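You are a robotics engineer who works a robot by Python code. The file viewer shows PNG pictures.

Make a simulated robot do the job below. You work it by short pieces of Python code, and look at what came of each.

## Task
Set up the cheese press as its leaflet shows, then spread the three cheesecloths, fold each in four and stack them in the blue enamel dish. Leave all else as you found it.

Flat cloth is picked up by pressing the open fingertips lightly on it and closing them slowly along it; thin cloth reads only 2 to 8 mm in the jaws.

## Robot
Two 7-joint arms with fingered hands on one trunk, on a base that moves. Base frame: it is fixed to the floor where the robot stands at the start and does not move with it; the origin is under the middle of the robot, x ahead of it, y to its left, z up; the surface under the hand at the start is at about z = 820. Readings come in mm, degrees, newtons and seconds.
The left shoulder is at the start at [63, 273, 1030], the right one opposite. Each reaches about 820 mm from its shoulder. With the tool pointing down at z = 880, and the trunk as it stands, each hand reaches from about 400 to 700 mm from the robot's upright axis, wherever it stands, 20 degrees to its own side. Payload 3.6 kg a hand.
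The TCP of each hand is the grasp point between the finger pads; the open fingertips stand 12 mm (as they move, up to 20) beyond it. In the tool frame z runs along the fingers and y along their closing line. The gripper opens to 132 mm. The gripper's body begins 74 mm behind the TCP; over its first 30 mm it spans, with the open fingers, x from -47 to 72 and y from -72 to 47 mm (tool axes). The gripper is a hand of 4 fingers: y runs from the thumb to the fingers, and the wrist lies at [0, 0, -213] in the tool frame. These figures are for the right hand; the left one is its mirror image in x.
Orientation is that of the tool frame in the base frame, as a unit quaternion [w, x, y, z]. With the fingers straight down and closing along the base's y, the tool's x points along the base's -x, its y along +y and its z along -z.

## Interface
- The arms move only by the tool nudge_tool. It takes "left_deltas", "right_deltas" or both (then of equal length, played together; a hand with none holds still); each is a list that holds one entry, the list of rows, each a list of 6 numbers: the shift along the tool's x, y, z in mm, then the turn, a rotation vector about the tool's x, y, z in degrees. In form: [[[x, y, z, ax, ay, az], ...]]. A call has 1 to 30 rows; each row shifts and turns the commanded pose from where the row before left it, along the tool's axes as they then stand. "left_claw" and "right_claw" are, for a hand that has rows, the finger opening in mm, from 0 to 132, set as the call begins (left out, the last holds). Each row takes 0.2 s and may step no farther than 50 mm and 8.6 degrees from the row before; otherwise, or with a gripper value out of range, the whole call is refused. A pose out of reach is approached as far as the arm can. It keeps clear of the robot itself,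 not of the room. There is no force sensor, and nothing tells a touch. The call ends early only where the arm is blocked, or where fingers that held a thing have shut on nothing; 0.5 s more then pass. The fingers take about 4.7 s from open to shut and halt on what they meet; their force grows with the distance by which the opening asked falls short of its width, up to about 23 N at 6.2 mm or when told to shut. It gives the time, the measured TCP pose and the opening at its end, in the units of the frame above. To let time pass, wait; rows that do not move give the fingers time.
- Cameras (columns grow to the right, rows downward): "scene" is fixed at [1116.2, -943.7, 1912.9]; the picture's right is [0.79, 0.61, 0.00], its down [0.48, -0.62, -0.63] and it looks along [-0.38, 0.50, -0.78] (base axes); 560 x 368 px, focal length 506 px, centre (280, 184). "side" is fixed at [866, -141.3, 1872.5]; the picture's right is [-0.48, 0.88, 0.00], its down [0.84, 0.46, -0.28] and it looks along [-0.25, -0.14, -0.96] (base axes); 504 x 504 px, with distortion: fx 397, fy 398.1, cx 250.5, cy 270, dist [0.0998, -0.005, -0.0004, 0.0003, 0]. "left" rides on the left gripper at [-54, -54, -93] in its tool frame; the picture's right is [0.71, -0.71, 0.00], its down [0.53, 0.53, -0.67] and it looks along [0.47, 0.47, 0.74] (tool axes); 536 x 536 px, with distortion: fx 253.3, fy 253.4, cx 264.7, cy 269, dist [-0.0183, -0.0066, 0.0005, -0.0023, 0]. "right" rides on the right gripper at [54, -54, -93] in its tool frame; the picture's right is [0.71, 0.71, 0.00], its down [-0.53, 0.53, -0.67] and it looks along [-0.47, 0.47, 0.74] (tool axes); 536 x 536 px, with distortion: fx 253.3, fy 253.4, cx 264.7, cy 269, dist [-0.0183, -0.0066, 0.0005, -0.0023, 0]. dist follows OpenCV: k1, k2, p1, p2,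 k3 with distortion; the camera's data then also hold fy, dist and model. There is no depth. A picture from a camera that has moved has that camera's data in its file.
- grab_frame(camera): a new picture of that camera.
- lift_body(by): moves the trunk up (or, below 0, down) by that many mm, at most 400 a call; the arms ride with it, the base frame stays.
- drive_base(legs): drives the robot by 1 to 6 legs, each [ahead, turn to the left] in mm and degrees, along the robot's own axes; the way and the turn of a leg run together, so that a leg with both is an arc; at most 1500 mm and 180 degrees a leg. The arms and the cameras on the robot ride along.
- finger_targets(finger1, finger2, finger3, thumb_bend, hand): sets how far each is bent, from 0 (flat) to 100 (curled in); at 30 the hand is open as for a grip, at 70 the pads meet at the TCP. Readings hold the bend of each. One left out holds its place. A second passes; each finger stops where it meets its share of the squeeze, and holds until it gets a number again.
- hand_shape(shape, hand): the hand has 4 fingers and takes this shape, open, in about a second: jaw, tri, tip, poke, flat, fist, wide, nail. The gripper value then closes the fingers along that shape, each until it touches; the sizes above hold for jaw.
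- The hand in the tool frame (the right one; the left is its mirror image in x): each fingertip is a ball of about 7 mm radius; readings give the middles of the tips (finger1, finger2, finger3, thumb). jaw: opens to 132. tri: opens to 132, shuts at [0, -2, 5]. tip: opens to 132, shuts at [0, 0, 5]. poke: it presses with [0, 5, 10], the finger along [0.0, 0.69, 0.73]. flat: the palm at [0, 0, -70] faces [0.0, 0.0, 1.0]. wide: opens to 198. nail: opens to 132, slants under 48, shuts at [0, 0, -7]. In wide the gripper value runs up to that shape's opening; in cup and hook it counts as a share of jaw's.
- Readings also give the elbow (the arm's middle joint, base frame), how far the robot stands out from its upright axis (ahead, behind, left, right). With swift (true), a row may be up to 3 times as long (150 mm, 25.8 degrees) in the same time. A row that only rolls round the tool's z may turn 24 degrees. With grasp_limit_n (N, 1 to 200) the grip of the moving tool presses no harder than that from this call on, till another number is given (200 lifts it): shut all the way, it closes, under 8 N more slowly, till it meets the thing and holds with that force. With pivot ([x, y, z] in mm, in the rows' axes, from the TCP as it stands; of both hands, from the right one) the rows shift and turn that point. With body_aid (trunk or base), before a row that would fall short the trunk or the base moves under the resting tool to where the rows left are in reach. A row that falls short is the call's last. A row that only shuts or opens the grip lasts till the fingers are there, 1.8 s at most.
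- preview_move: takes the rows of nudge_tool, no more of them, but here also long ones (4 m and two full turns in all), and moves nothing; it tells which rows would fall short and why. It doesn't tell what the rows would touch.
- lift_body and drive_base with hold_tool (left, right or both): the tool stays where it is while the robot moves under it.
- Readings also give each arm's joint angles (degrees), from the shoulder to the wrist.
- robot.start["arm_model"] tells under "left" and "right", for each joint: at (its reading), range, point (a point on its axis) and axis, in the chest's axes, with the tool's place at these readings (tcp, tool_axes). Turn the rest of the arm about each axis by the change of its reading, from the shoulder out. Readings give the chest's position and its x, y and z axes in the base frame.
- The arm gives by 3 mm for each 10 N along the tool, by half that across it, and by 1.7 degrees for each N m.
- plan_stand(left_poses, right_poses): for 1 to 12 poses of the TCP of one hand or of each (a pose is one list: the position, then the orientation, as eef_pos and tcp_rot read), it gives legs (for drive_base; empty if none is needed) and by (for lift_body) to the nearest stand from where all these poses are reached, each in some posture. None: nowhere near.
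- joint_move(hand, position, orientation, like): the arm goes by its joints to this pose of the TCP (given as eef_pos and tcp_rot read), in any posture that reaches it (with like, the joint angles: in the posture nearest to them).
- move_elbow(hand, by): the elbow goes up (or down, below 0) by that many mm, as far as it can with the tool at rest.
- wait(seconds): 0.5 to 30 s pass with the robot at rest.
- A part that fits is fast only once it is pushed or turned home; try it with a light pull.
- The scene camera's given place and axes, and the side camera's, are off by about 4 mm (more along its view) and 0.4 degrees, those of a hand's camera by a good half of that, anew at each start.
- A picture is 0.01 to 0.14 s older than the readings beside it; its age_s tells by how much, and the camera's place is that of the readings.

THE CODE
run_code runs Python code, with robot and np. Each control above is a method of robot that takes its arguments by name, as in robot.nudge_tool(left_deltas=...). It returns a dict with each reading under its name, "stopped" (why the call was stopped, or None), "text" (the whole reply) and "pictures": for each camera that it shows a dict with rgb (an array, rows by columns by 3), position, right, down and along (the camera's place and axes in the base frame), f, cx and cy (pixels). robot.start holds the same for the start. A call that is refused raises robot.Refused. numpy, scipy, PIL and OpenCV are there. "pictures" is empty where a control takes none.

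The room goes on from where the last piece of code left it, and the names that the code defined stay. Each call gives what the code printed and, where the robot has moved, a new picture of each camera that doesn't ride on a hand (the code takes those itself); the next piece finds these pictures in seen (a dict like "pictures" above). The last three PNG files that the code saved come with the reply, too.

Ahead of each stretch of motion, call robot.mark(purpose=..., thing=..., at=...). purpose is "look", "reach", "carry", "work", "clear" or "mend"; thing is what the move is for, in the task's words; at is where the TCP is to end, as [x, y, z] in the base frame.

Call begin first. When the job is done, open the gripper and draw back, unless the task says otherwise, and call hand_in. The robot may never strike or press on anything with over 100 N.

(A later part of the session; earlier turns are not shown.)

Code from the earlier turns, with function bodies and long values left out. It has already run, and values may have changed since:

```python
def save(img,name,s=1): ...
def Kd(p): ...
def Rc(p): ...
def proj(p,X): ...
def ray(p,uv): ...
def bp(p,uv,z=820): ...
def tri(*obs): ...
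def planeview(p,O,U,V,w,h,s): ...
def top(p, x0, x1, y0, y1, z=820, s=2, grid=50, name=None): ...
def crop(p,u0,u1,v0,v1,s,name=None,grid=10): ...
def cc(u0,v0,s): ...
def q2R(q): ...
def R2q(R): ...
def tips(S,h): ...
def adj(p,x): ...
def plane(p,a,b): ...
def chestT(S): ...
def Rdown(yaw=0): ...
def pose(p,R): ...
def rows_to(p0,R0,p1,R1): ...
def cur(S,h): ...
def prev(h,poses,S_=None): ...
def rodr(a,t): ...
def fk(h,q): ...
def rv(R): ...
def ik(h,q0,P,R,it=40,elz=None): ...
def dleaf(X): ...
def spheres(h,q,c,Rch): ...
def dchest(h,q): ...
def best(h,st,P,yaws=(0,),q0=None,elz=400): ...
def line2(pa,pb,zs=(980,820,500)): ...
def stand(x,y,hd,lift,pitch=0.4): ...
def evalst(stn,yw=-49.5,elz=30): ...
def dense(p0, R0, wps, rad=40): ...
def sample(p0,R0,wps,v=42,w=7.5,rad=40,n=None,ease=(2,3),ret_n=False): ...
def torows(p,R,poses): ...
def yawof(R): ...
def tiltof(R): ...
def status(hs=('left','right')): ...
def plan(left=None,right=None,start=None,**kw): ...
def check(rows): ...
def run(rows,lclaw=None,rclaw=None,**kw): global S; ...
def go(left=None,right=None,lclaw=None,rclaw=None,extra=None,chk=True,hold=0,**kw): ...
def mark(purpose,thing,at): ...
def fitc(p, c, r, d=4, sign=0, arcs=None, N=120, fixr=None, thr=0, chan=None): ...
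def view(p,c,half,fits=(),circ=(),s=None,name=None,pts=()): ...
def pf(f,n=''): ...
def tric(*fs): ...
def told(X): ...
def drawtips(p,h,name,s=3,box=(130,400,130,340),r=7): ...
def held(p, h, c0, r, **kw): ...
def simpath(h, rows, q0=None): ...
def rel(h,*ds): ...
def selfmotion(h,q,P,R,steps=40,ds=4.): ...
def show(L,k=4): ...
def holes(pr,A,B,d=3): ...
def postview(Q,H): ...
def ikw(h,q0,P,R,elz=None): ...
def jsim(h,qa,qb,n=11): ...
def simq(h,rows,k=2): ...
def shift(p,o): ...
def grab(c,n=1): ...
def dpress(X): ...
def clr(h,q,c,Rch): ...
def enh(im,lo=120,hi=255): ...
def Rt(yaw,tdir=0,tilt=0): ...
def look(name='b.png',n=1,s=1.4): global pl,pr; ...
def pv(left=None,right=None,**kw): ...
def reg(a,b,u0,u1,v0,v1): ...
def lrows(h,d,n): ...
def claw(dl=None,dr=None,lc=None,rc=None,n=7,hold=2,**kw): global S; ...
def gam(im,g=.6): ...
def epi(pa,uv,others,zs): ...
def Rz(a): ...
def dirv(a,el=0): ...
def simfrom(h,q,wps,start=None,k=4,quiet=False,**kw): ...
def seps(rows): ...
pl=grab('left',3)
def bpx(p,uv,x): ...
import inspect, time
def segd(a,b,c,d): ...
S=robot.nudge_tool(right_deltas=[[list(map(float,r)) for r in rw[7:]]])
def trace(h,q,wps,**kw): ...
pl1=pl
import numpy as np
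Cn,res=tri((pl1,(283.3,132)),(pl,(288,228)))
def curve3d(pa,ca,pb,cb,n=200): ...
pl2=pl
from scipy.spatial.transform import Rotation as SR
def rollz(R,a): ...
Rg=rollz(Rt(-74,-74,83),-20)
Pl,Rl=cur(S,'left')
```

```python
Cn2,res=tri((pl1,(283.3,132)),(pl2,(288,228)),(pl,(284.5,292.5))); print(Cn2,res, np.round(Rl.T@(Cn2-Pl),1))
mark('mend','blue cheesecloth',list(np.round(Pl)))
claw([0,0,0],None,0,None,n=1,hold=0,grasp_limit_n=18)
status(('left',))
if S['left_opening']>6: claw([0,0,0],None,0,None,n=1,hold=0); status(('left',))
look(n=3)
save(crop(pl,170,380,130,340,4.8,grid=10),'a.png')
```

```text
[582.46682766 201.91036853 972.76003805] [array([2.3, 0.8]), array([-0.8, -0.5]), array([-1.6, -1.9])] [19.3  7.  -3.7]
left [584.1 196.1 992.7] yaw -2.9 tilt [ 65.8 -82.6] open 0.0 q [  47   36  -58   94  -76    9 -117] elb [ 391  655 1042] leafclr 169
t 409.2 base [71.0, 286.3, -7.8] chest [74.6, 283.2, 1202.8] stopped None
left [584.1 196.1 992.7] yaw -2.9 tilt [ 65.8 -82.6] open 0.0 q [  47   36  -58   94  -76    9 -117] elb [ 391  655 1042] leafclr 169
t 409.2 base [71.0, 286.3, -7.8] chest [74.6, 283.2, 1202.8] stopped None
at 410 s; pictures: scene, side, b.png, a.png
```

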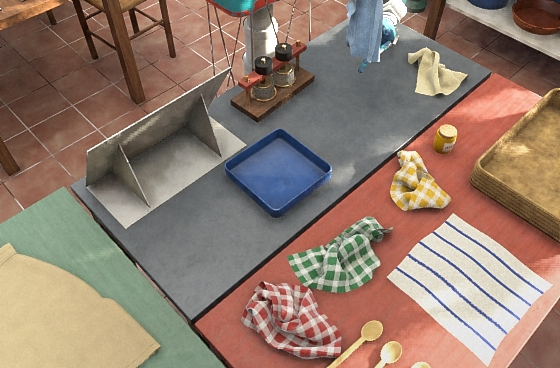

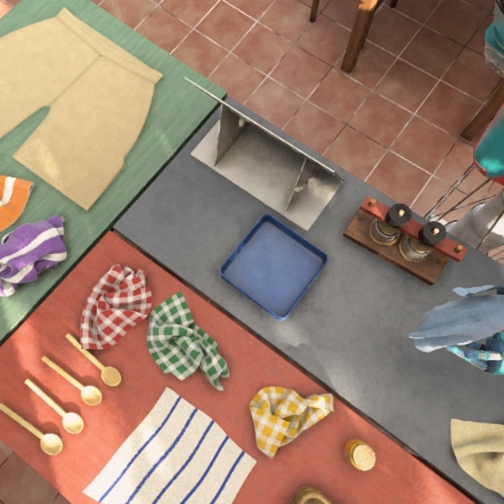

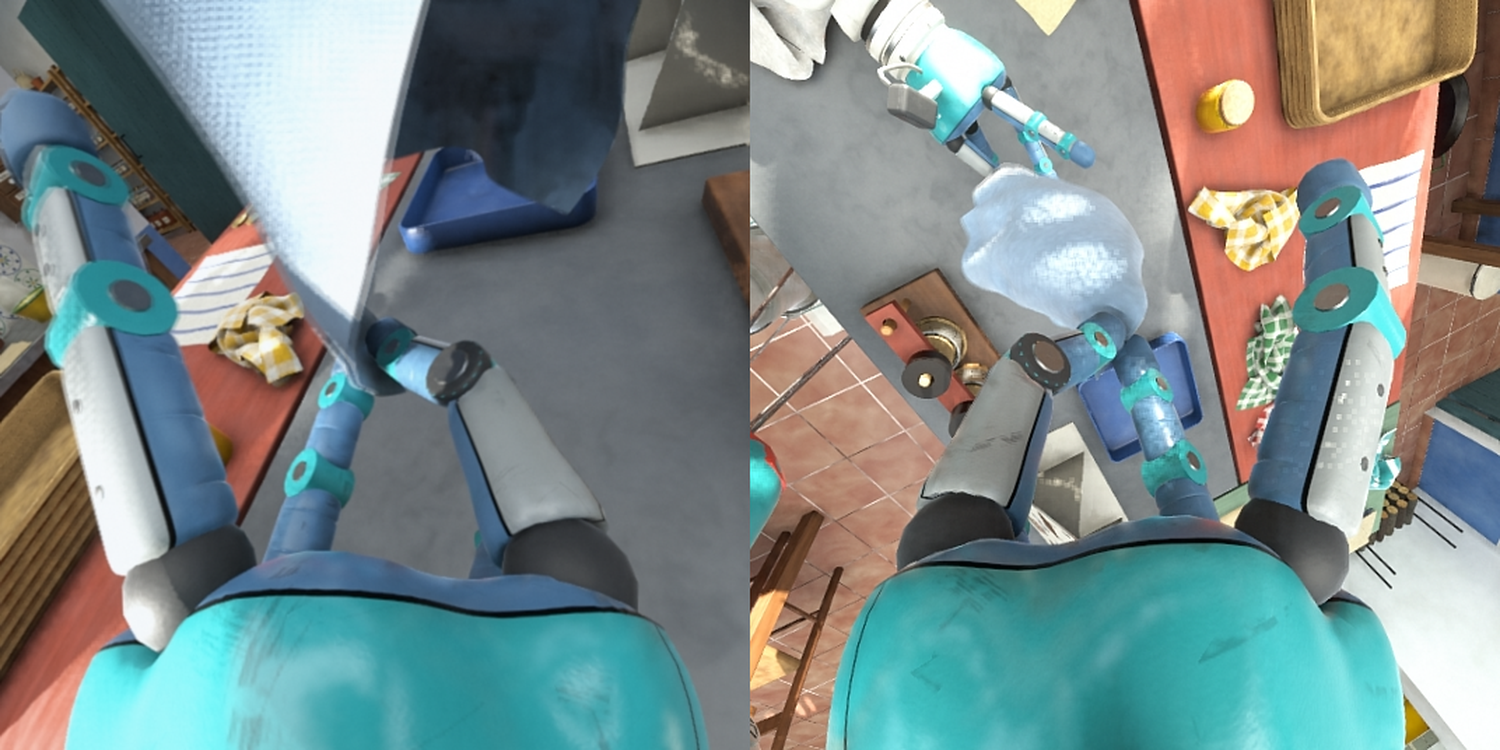

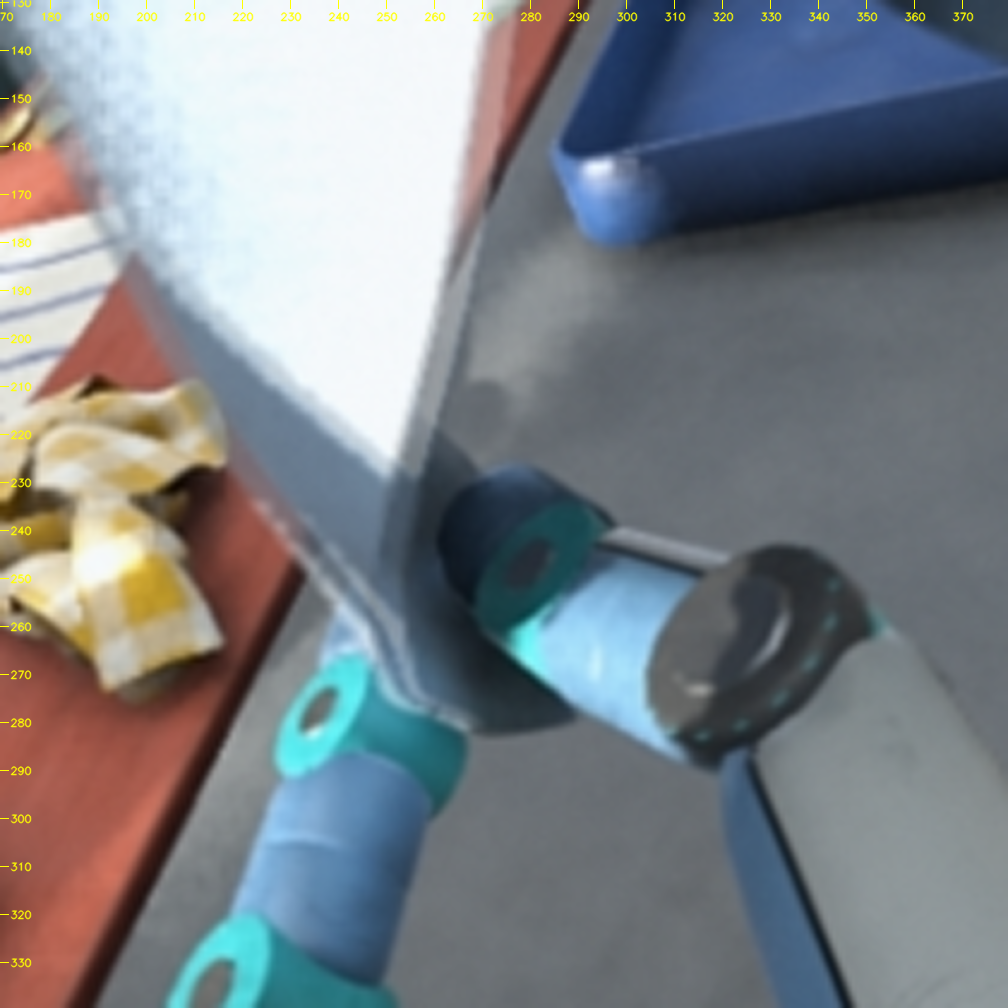

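```python
wl=[((615,275,1040),Rt(-82,-80,58),40),((640,305,1150),Rt(-88,-55,32),50),((640,290,1270),Rt(-90,-15,28))]
wr=[((545,110,1262),None,30),((548,45,1235),Rt(235,20,24))]
rows=pv(left=wl,right=wr,v=36,w=7)
print(np.round(seps(rows)))
simq('left',rows['left'],k=2); simq('right',rows['right'],k=3)
```

```text
16 every row is in reach
[299. 290. 281. 278. 279. 278. 275. 271. 267. 266. 265. 261. 258. 259.
 261. 263.]
[586 202 996] [  48   37  -59   94  -76   11 -117] [ 395  659 1050] 176 0
[ 597  228 1012] [  55   43  -60   95  -76   19 -117] [ 410  678 1093] 209 0
[ 608  257 1031] [  61   48  -61   95  -76   31 -120] [ 420  690 1135] 241 0
[ 619  279 1061] [  71   52  -64   95  -79   40 -117] [ 430  691 1186] 266 0
[ 629  292 1103] [  83   53  -67   95  -83   52 -110] [ 438  677 1242] 291 0
[ 637  300 1147] [  93   51  -70   91  -85   64 -108] [ 441  650 1290] 315 0
[ 640  297 1214] [ 105   46  -73   84  -86   77 -109] [ 436  610 1341] 351 0
[ 640  291 1261] [ 113   41  -75   77  -87   85 -111] [ 426  575 1374] 377 0
[ 640  290 1270] [ 114   40  -75   75  -87   87 -112] [ 424  568 1380] 382 0
[ 545  145 1291] [ 139   45 -107   84  127  -71  120] [ 259  -70 1475] 292 0
[ 545  108 1264] [ 138   51 -109   91  124  -67  119] [ 254 -101 1467] 291 0
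[ 546   92 1255] [ 136   54 -108   93  122  -66  110] [ 251 -120 1458] 291 0
[ 547   74 1247] [ 133   58 -107   96  120  -65   99] [ 248 -140 1449] 290 0
[ 548   55 1239] [ 131   61 -106   97  119  -64   88] [ 244 -158 1438] 289 0
[ 548   45 1235] [ 130   63 -106   98  118  -64   81] [ 242 -167 1432] 289 0
at 411 s; pictures: scene, side
```

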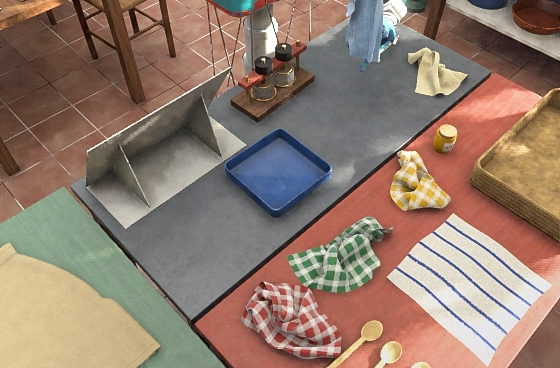

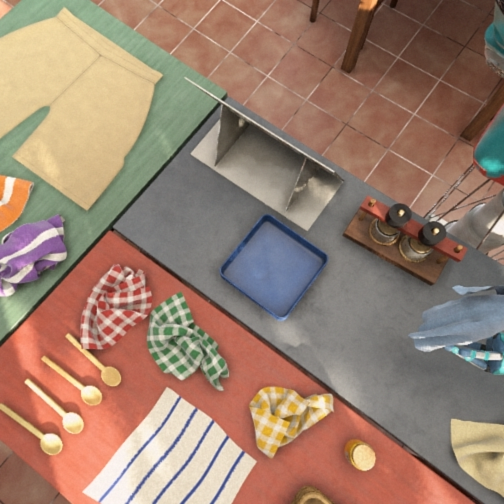

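```python
mark('mend','blue cheesecloth',[640,290,1270])
run(rows); status()
look(n=2)
```

```text
left [ 639.2  291.3 1269.6] yaw -91.7 tilt [27.2 -7.7] open 0.0 q [ 114   41  -74   75  -87   87 -112] elb [ 424  569 1380] leafclr 383
right [ 548.5   44.8 1234.6] yaw -122.6 tilt [22.9  8.7] open 0.0 q [ 129   63 -104   98  117  -65   82] elb [ 242 -170 1430] leafclr 288
t 414.9 base [71.0, 286.3, -7.8] chest [74.6, 283.1, 1202.9] stopped None
at 415 s; pictures: scene, side, b.png
```

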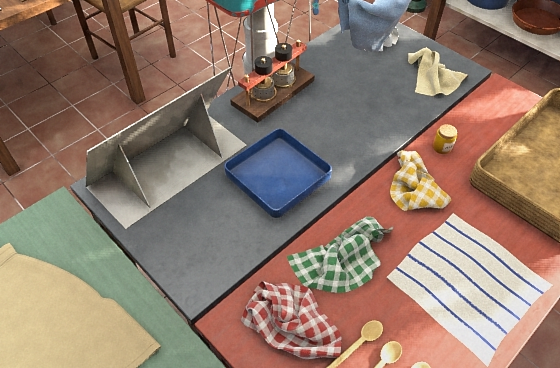

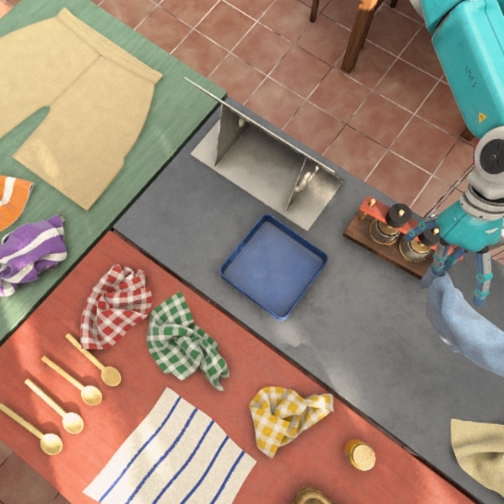

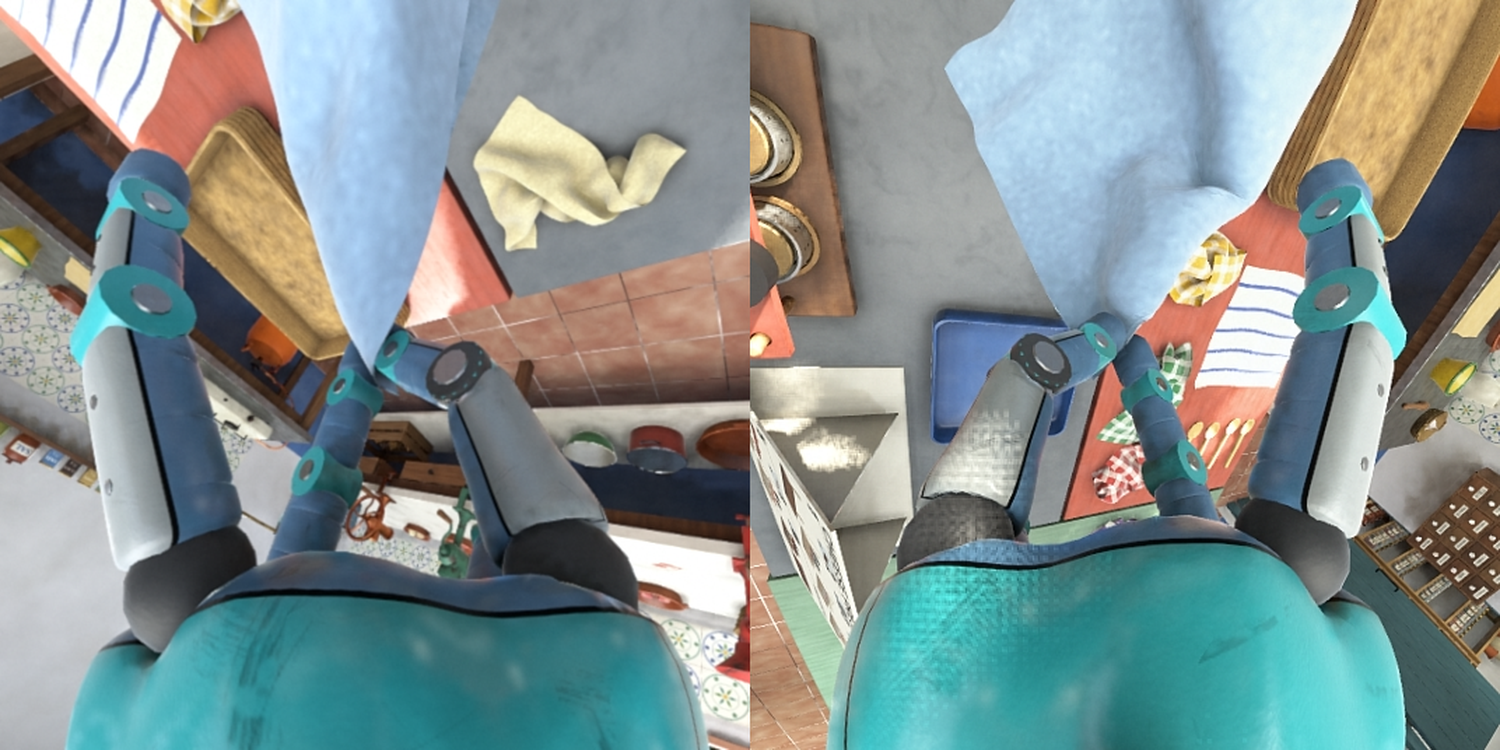

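```python
mark('mend','blue cheesecloth',[640,200,1295])
claw(None,[0,-6,0],None,44,n=1,hold=3)
go(left=[((640,205,1295),Rt(-90,-15,28))],right=[((535,-25,1170),Rt(255,35,32))],v=22,w=6,hold=3)
status()
ps=grab('scene',4); pd=grab('side',4); look(n=2)
save(crop(ps,340,450,0,115,9,grid=5),'a.png')
save(crop(pd,380,504,290,410,8,grid=5),'c.png')
```

```text
right [ 547.8   39.2 1234.5] yaw -122.7 tilt [23.   8.5] open 44.0 q [ 129   64 -104   98  117  -65   82] elb [ 240 -173 1429] leafclr 288
t 416.6 base [71.0, 286.3, -7.8] chest [74.6, 283.2, 1202.9] stopped None
left [ 640.   205.2 1294.9] yaw -91.7 tilt [27.1 -7.9] open 0.0 q [ 120   23  -74   51  -87   89 -117] elb [ 408  468 1387] leafclr 400
right [ 534.9  -24.7 1169.5] yaw -100.3 tilt [26.8 19.6] open 43.5 q [ 117   80 -103  108  114  -52   53] elb [ 198 -244 1373] leafclr 193
t 418.8 base [71.0, 286.3, -7.8] chest [74.7, 283.1, 1202.5] stopped None
left [ 640.   205.2 1294.9] yaw -91.7 tilt [27.1 -7.9] open 0.0 q [ 120   23  -74   51  -87   89 -117] elb [ 408  468 1387] leafclr 400
right [ 534.9  -24.7 1169.5] yaw -100.3 tilt [26.8 19.6] open 43.5 q [ 117   80 -103  108  114  -52   53] elb [ 198 -244 1373] leafclr 193
t 418.8 base [71.0, 286.3, -7.8] chest [74.7, 283.1, 1202.5] stopped None
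at 420 s; pictures: scene, side, b.png, a.png, c.png
```

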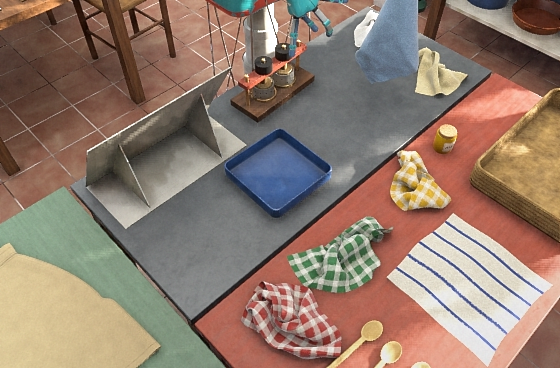

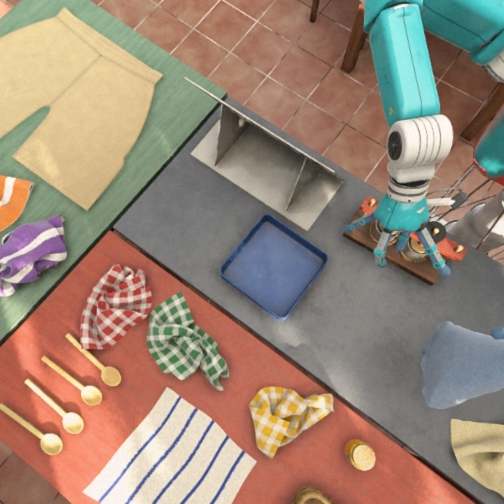

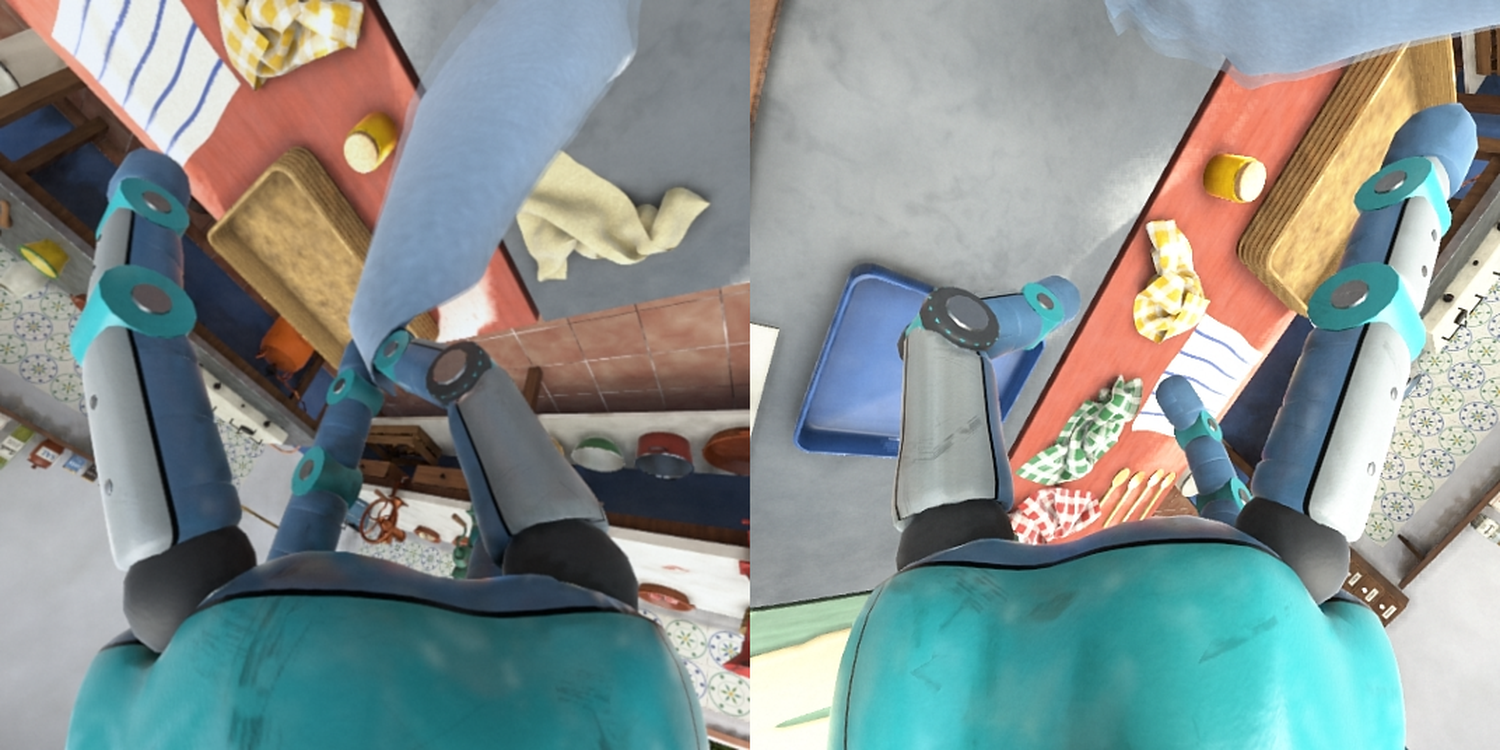

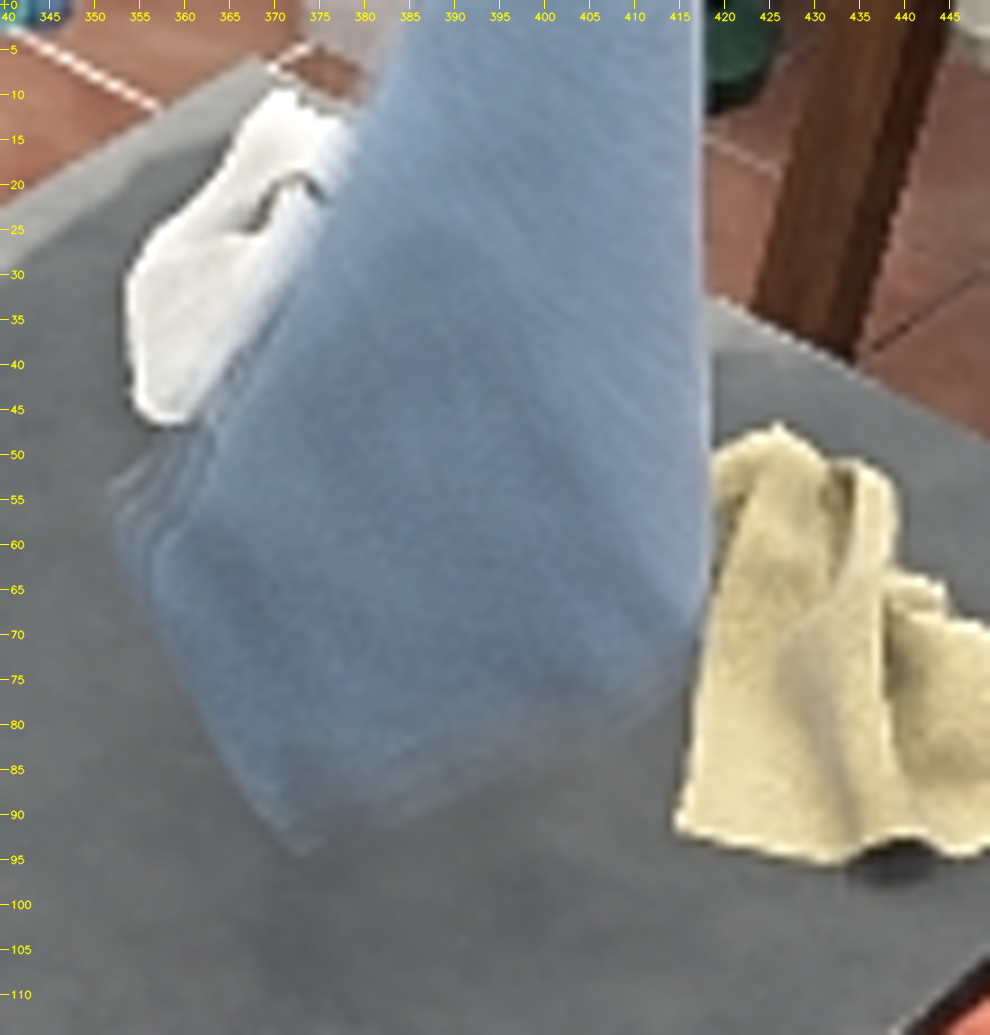

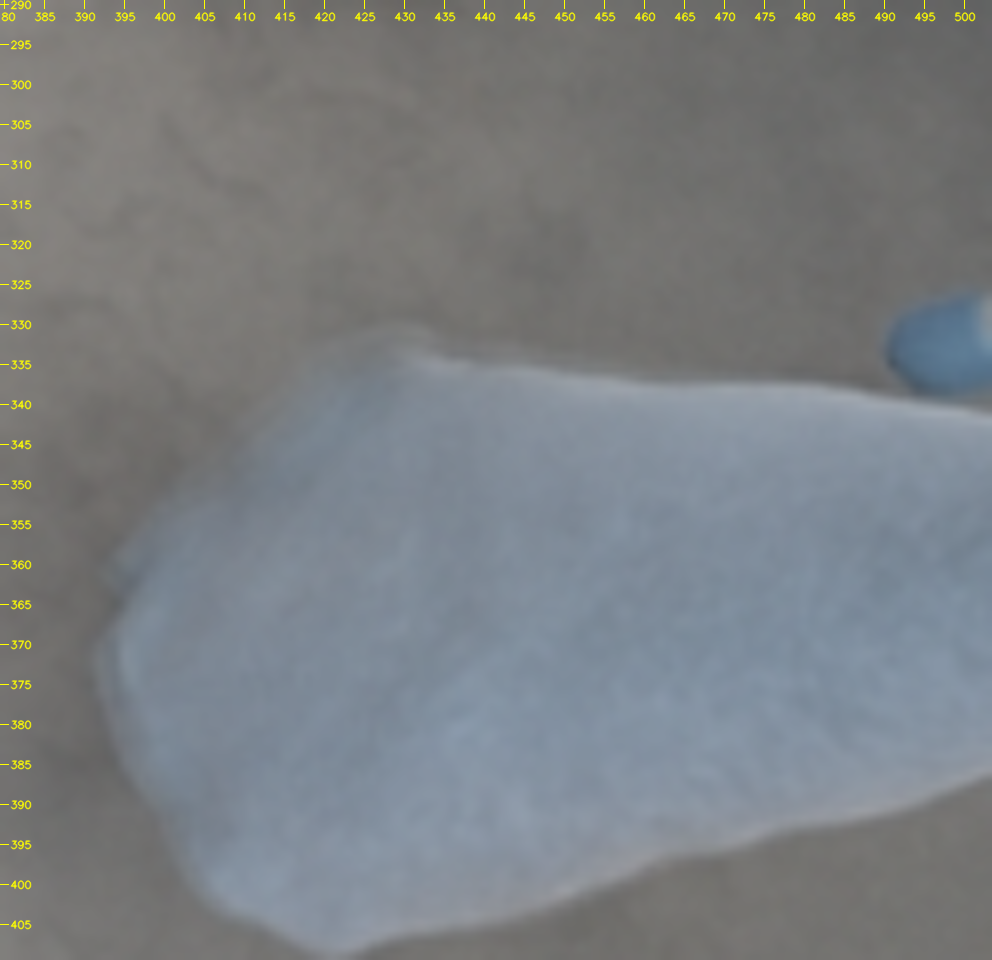

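```python
S=robot.wait(seconds=3)
ps=grab('scene',1); pd=grab('side',1); look(n=1)
save(crop(ps,340,450,0,115,9,grid=5),'a.png')
save(crop(pd,380,504,290,420,8,grid=5),'c.png')
```

```text
at 426 s; pictures: scene, side, b.png, a.png, c.png
```

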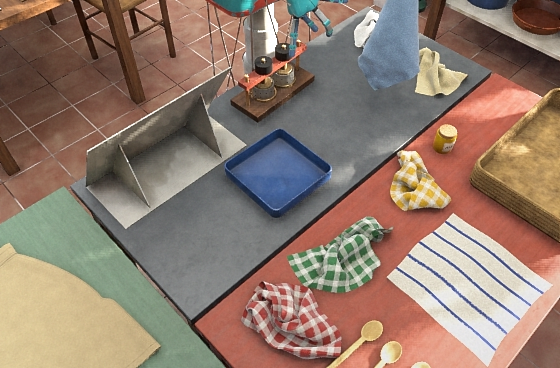

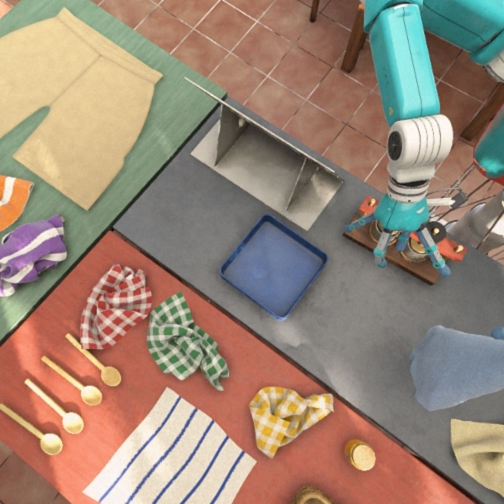

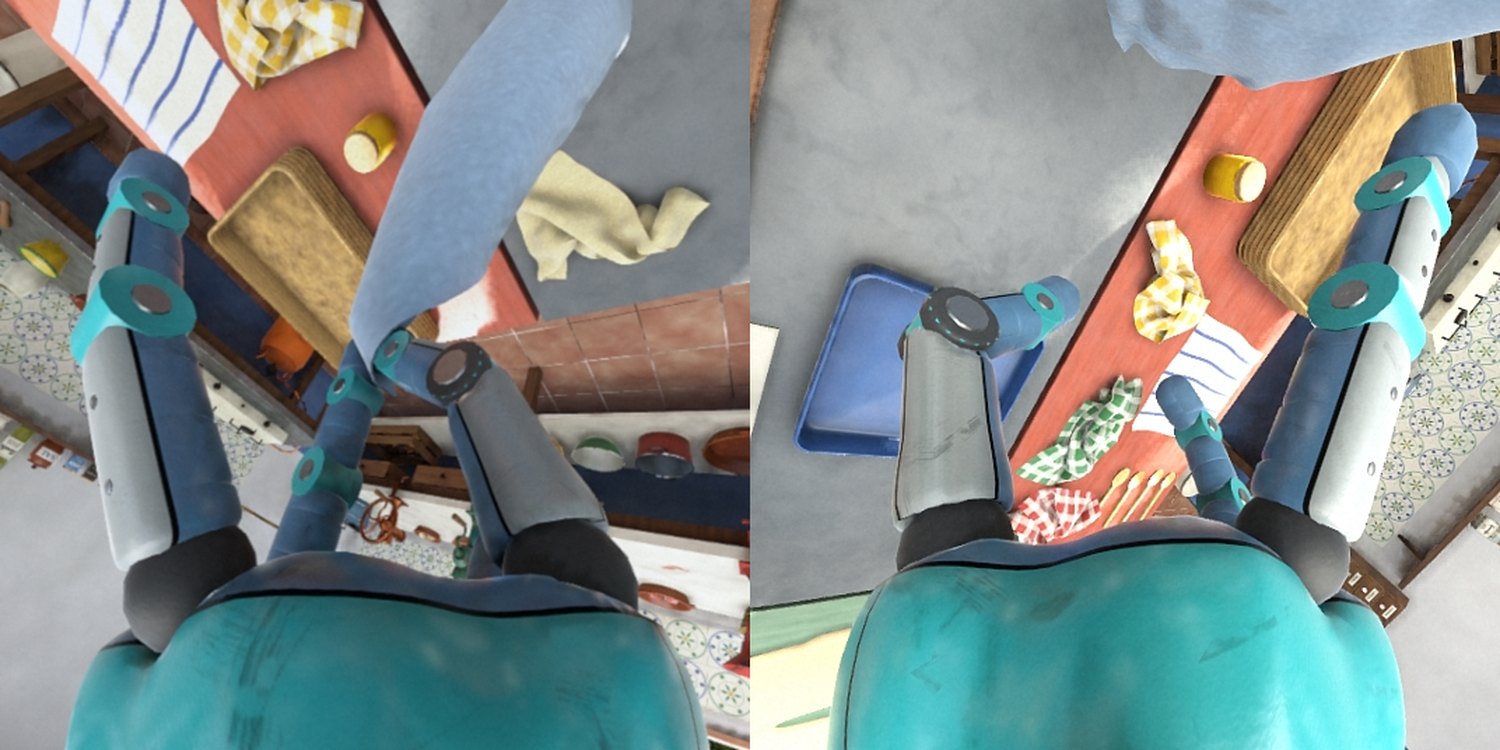

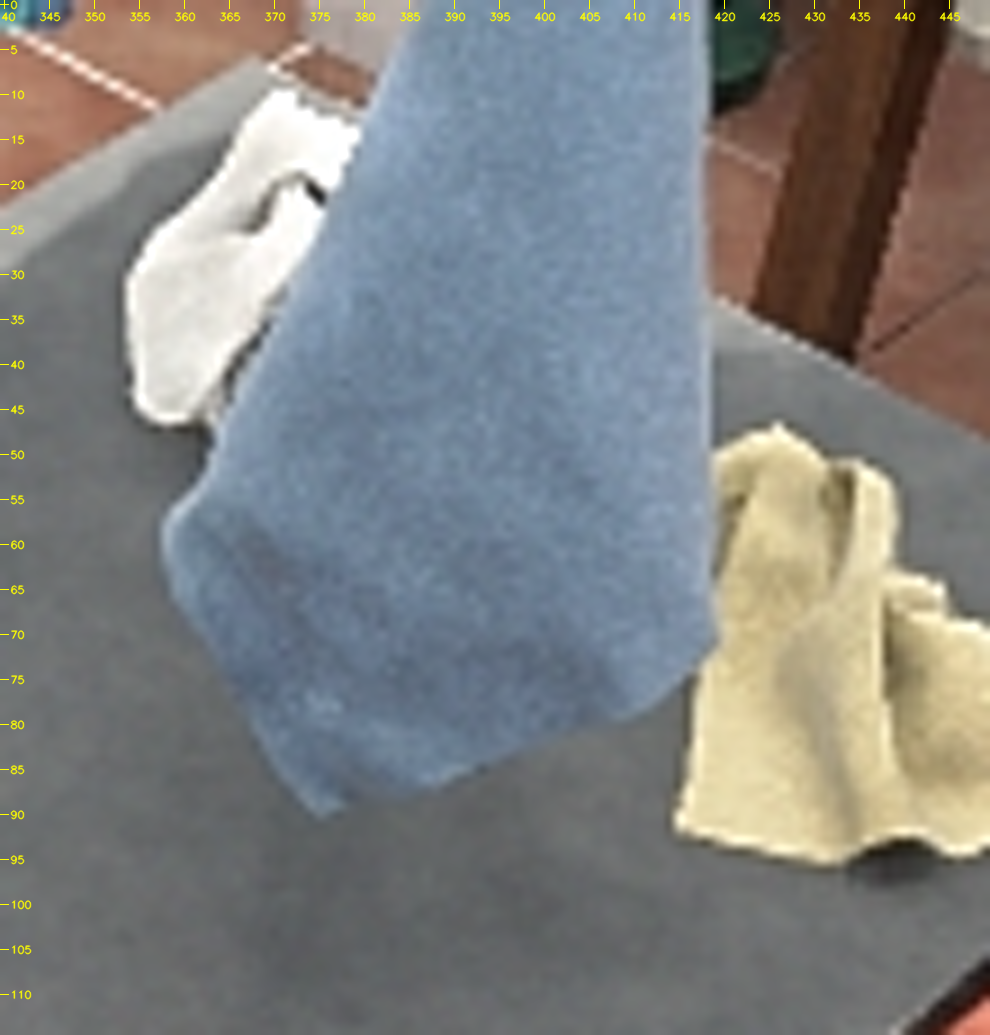

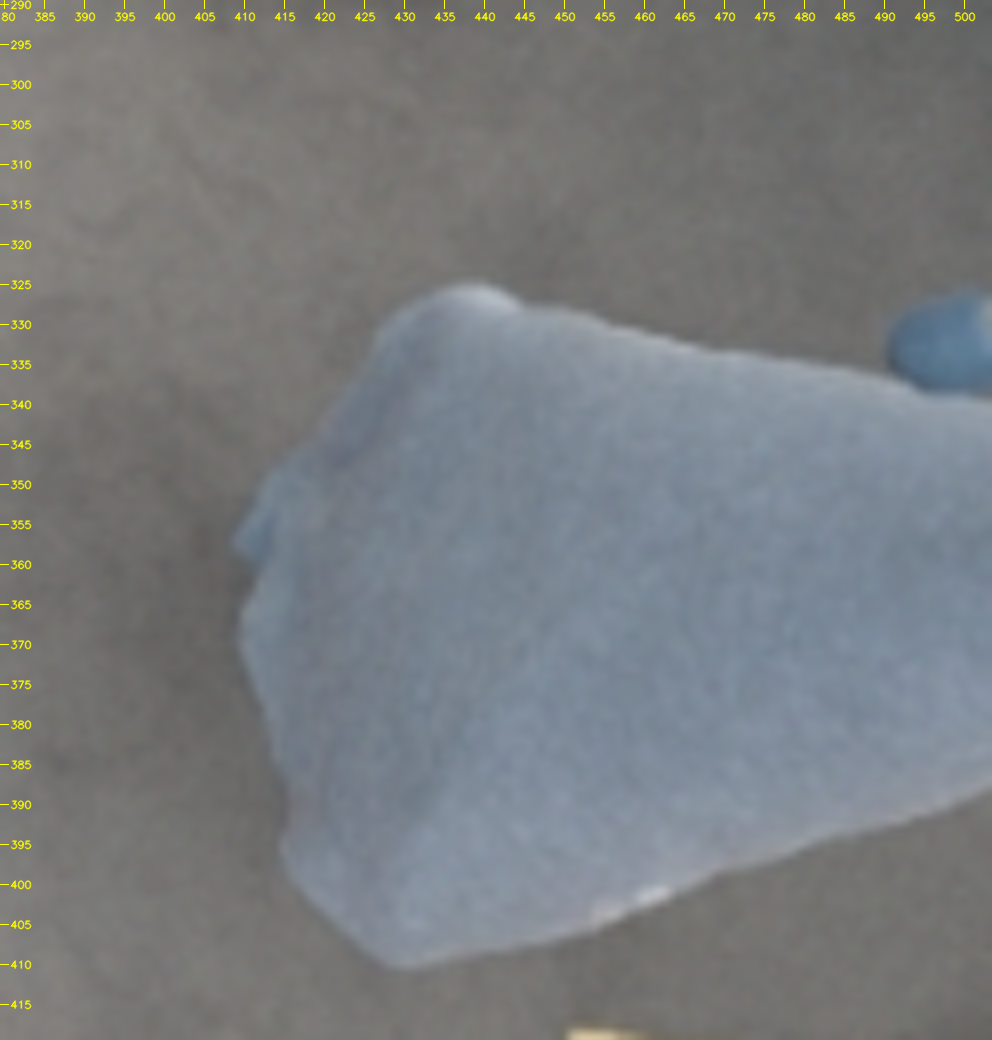

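```python
wl=[((670,235,1290),Rt(-15,30,24))]
wr=[((520,20,1110),Rt(230,25,50),40),((540,85,1040),Rt(208,28,72))]
rows=pv(left=wl,right=wr,v=25,w=6.5)
simq('left',rows['left'],k=3); simq('right',rows['right'],k=1)
```

```text
14 left hand would fall short: row 9, 10, 11, 12, 13 (row 9: the arm would meet the robot's body; short by 4.0 mm and 6.0 degrees; the last pose is in reach with the trunk moved by 100.0 mm; with body_aid the robot looks for a place from which the rows are in reach)
[ 641  206 1295] [ 120   22  -75   51  -87   89 -115] [ 408  466 1386] 400 0
[ 648  213 1294] [ 122   19  -77   45  -88   92 -101] [ 402  449 1386] 407 0
[ 656  221 1292] [123  14 -79  34 -89  95 -89] [ 392  420 1380] 398 0
[ 663  228 1291] [125   2 -83   9 -89  99 -84] [ 365  362 1360] 352 5
[ 669  234 1290] [125  -4 -87  13 -87 103 -78] [ 352  340 1344] 328 93
[ 670  235 1290] [126 -21 -88   4 -89 103 -96] [ 296  281 1296] 261 242
[ 534  -22 1166] [ 116   80 -104  110  113  -49   56] [ 197 -245 1372] 189 0
[ 532  -16 1157] [ 116   81 -105  114  109  -45   63] [ 194 -248 1370] 182 0
[ 529   -8 1147] [ 116   82 -107  118  102  -39   73] [ 190 -251 1368] 174 0
[ 527    0 1136] [ 116   82 -110  122   92  -34   86] [ 189 -252 1367] 167 0
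[ 525    8 1126] [ 115   82 -111  126   78  -31  103] [ 191 -252 1364] 161 0
[ 524   17 1115] [ 112   81 -110  129   62  -30  121] [ 198 -253 1356] 157 0
[ 524   27 1104] [ 106   80 -106  131   48  -32  136] [ 205 -257 1340] 146 0
[ 526   36 1093] [  99   80 -102  132   37  -32  147] [ 212 -262 1319] 133 0
[ 528   46 1082] [ 91  78 -96 133  26 -33 157] [ 220 -265 1295] 118 0
[ 531   57 1070] [ 83  76 -91 133  16 -35 165] [ 228 -267 1268] 102 0
[ 535   67 1059] [ 73  73 -84 132   9 -38 170] [ 233 -268 1232] 83 0
[ 537   76 1049] [ 62  69 -75 131   5 -40 169] [ 232 -268 1190] 68 0
[ 539   82 1043] [ 57  67 -71 130   2 -40 170] [ 231 -266 1165] 60 0
[ 540   85 1040] [ 54  65 -69 130   1 -40 170] [ 229 -264 1152] 56 0
at 426 s; pictures: scene, side
```

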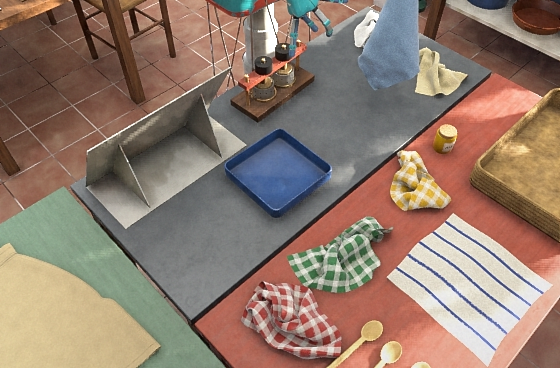

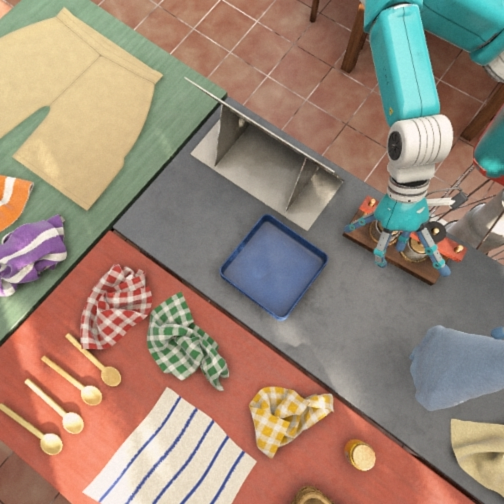

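```python
wl=[((690,305,1285),Rt(-15,22,27))]
wr=[((535,40,1125),Rt(-45,15,45),40),((560,150,1045),Rt(25,25,70))]
rows=pv(left=wl,right=wr,v=28,w=8)
simq('left',rows['left'],k=3); simq('right',rows['right'],k=1)
```

```text
20 every row is in reach
[ 641  207 1295] [ 120   23  -75   51  -87   89 -116] [ 409  469 1386] 399 0
[ 649  223 1293] [ 120   24  -76   52  -88   90 -105] [ 410  475 1387] 408 0
[ 657  240 1291] [120  25 -78  52 -89  91 -94] [ 411  478 1387] 415 0
[ 666  257 1290] [120  25 -79  51 -90  93 -84] [ 411  479 1387] 415 0
[ 674  273 1288] [120  25 -80  48 -90  94 -74] [ 412  477 1385] 415 0
[ 683  290 1286] [120  24 -81  44 -91  96 -66] [ 412  473 1382] 413 0
[ 689  303 1285] [120  23 -82  39 -91  98 -60] [ 412  467 1379] 410 0
[ 690  305 1285] [120  22 -82  39 -91  98 -59] [ 412  466 1379] 410 0
[ 535  -22 1168] [ 116   79 -104  109  113  -51   52] [ 201 -243 1374] 192 0
[ 535  -16 1164] [ 117   79 -104  111  109  -50   51] [ 203 -241 1375] 193 0
[ 535   -9 1159] [ 117   78 -104  114  104  -48   49] [ 206 -238 1376] 194 0
[ 535   -1 1153] [ 118   77 -105  116   98  -47   48] [ 209 -236 1378] 195 0
[ 535    6 1148] [ 118   76 -106  118   92  -46   47] [ 212 -233 1379] 196 0
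[ 535   14 1143] [ 118   75 -107  121   86  -45   47] [ 216 -230 1380] 190 0
[ 535   22 1137] [ 118   74 -107  123   79  -44   46] [ 221 -227 1380] 176 0
[ 536   30 1132] [ 117   73 -108  125   72  -43   46] [ 228 -223 1380] 162 0
[ 537   39 1125] [ 117   72 -108  127   65  -43   46] [ 235 -219 1378] 148 0
[ 538   49 1118] [ 115   70 -109  128   57  -44   46] [ 243 -215 1375] 135 0
[ 540   59 1111] [ 114   68 -109  130   48  -45   47] [ 253 -211 1369] 121 0
[ 542   70 1103] [ 112   66 -109  131   39  -47   48] [ 265 -206 1362] 109 0
[ 545   82 1095] [ 109   63 -109  131   31  -49   47] [ 278 -199 1353] 98 0
[ 547   94 1086] [ 107   61 -110  131   23  -51   46] [ 290 -192 1343] 89 0
[ 550  106 1077] [ 105   58 -111  131   16  -53   44] [ 301 -185 1334] 84 0
[ 553  118 1068] [ 104   56 -112  130    9  -54   41] [ 312 -178 1324] 82 0
[ 555  130 1060] [ 102   53 -113  129    2  -55   38] [ 321 -170 1314] 83 0
[ 558  140 1052] [ 101   51 -114  127   -3  -56   36] [ 329 -163 1307] 87 0
[ 559  147 1047] [ 100   50 -115  126   -6  -56   34] [ 333 -158 1302] 84 0
[ 560  150 1045] [ 100   49 -115  126   -8  -56   34] [ 335 -156 1299] 80 0
at 426 s; pictures: scene, side
```

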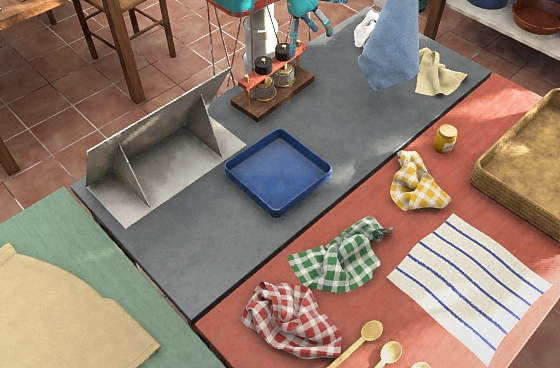

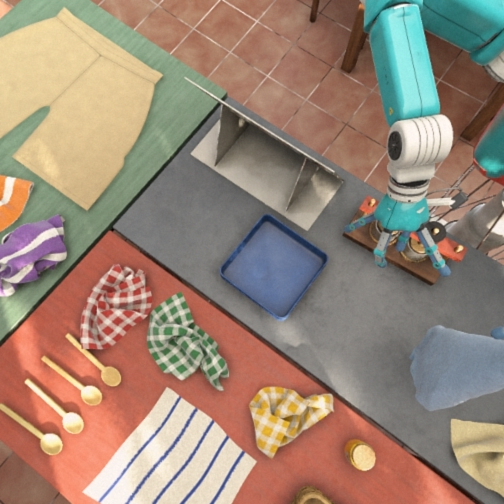

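```python
mark('reach','blue cheesecloth',[640,250,1005])
run(rows,None,46); status()
time.sleep(2.5)
ps=grab('scene',1); pd=grab('side',1); look(n=1)
save(crop(ps,370,480,0,115,9,grid=5),'a.png')
save(crop(pd,400,504,320,450,8,grid=5),'c.png')
```

```text
left [ 690.4  304.8 1285. ] yaw -17.9 tilt [25.1 10.6] open 0.0 q [120  22 -82  39 -90  98 -59] elb [ 411  466 1381] leafclr 411
right [ 559.8  151.1 1046. ] yaw 24.5 tilt [68.3 49.8] open 44.5 q [ 100   49 -116  126   -8  -56   34] elb [ 335 -155 1302] leafclr 81
t 430.9 base [71.0, 286.3, -7.8] chest [74.5, 283.3, 1203.4] stopped None
at 431 s; pictures: scene, side, b.png, a.png, c.png
```

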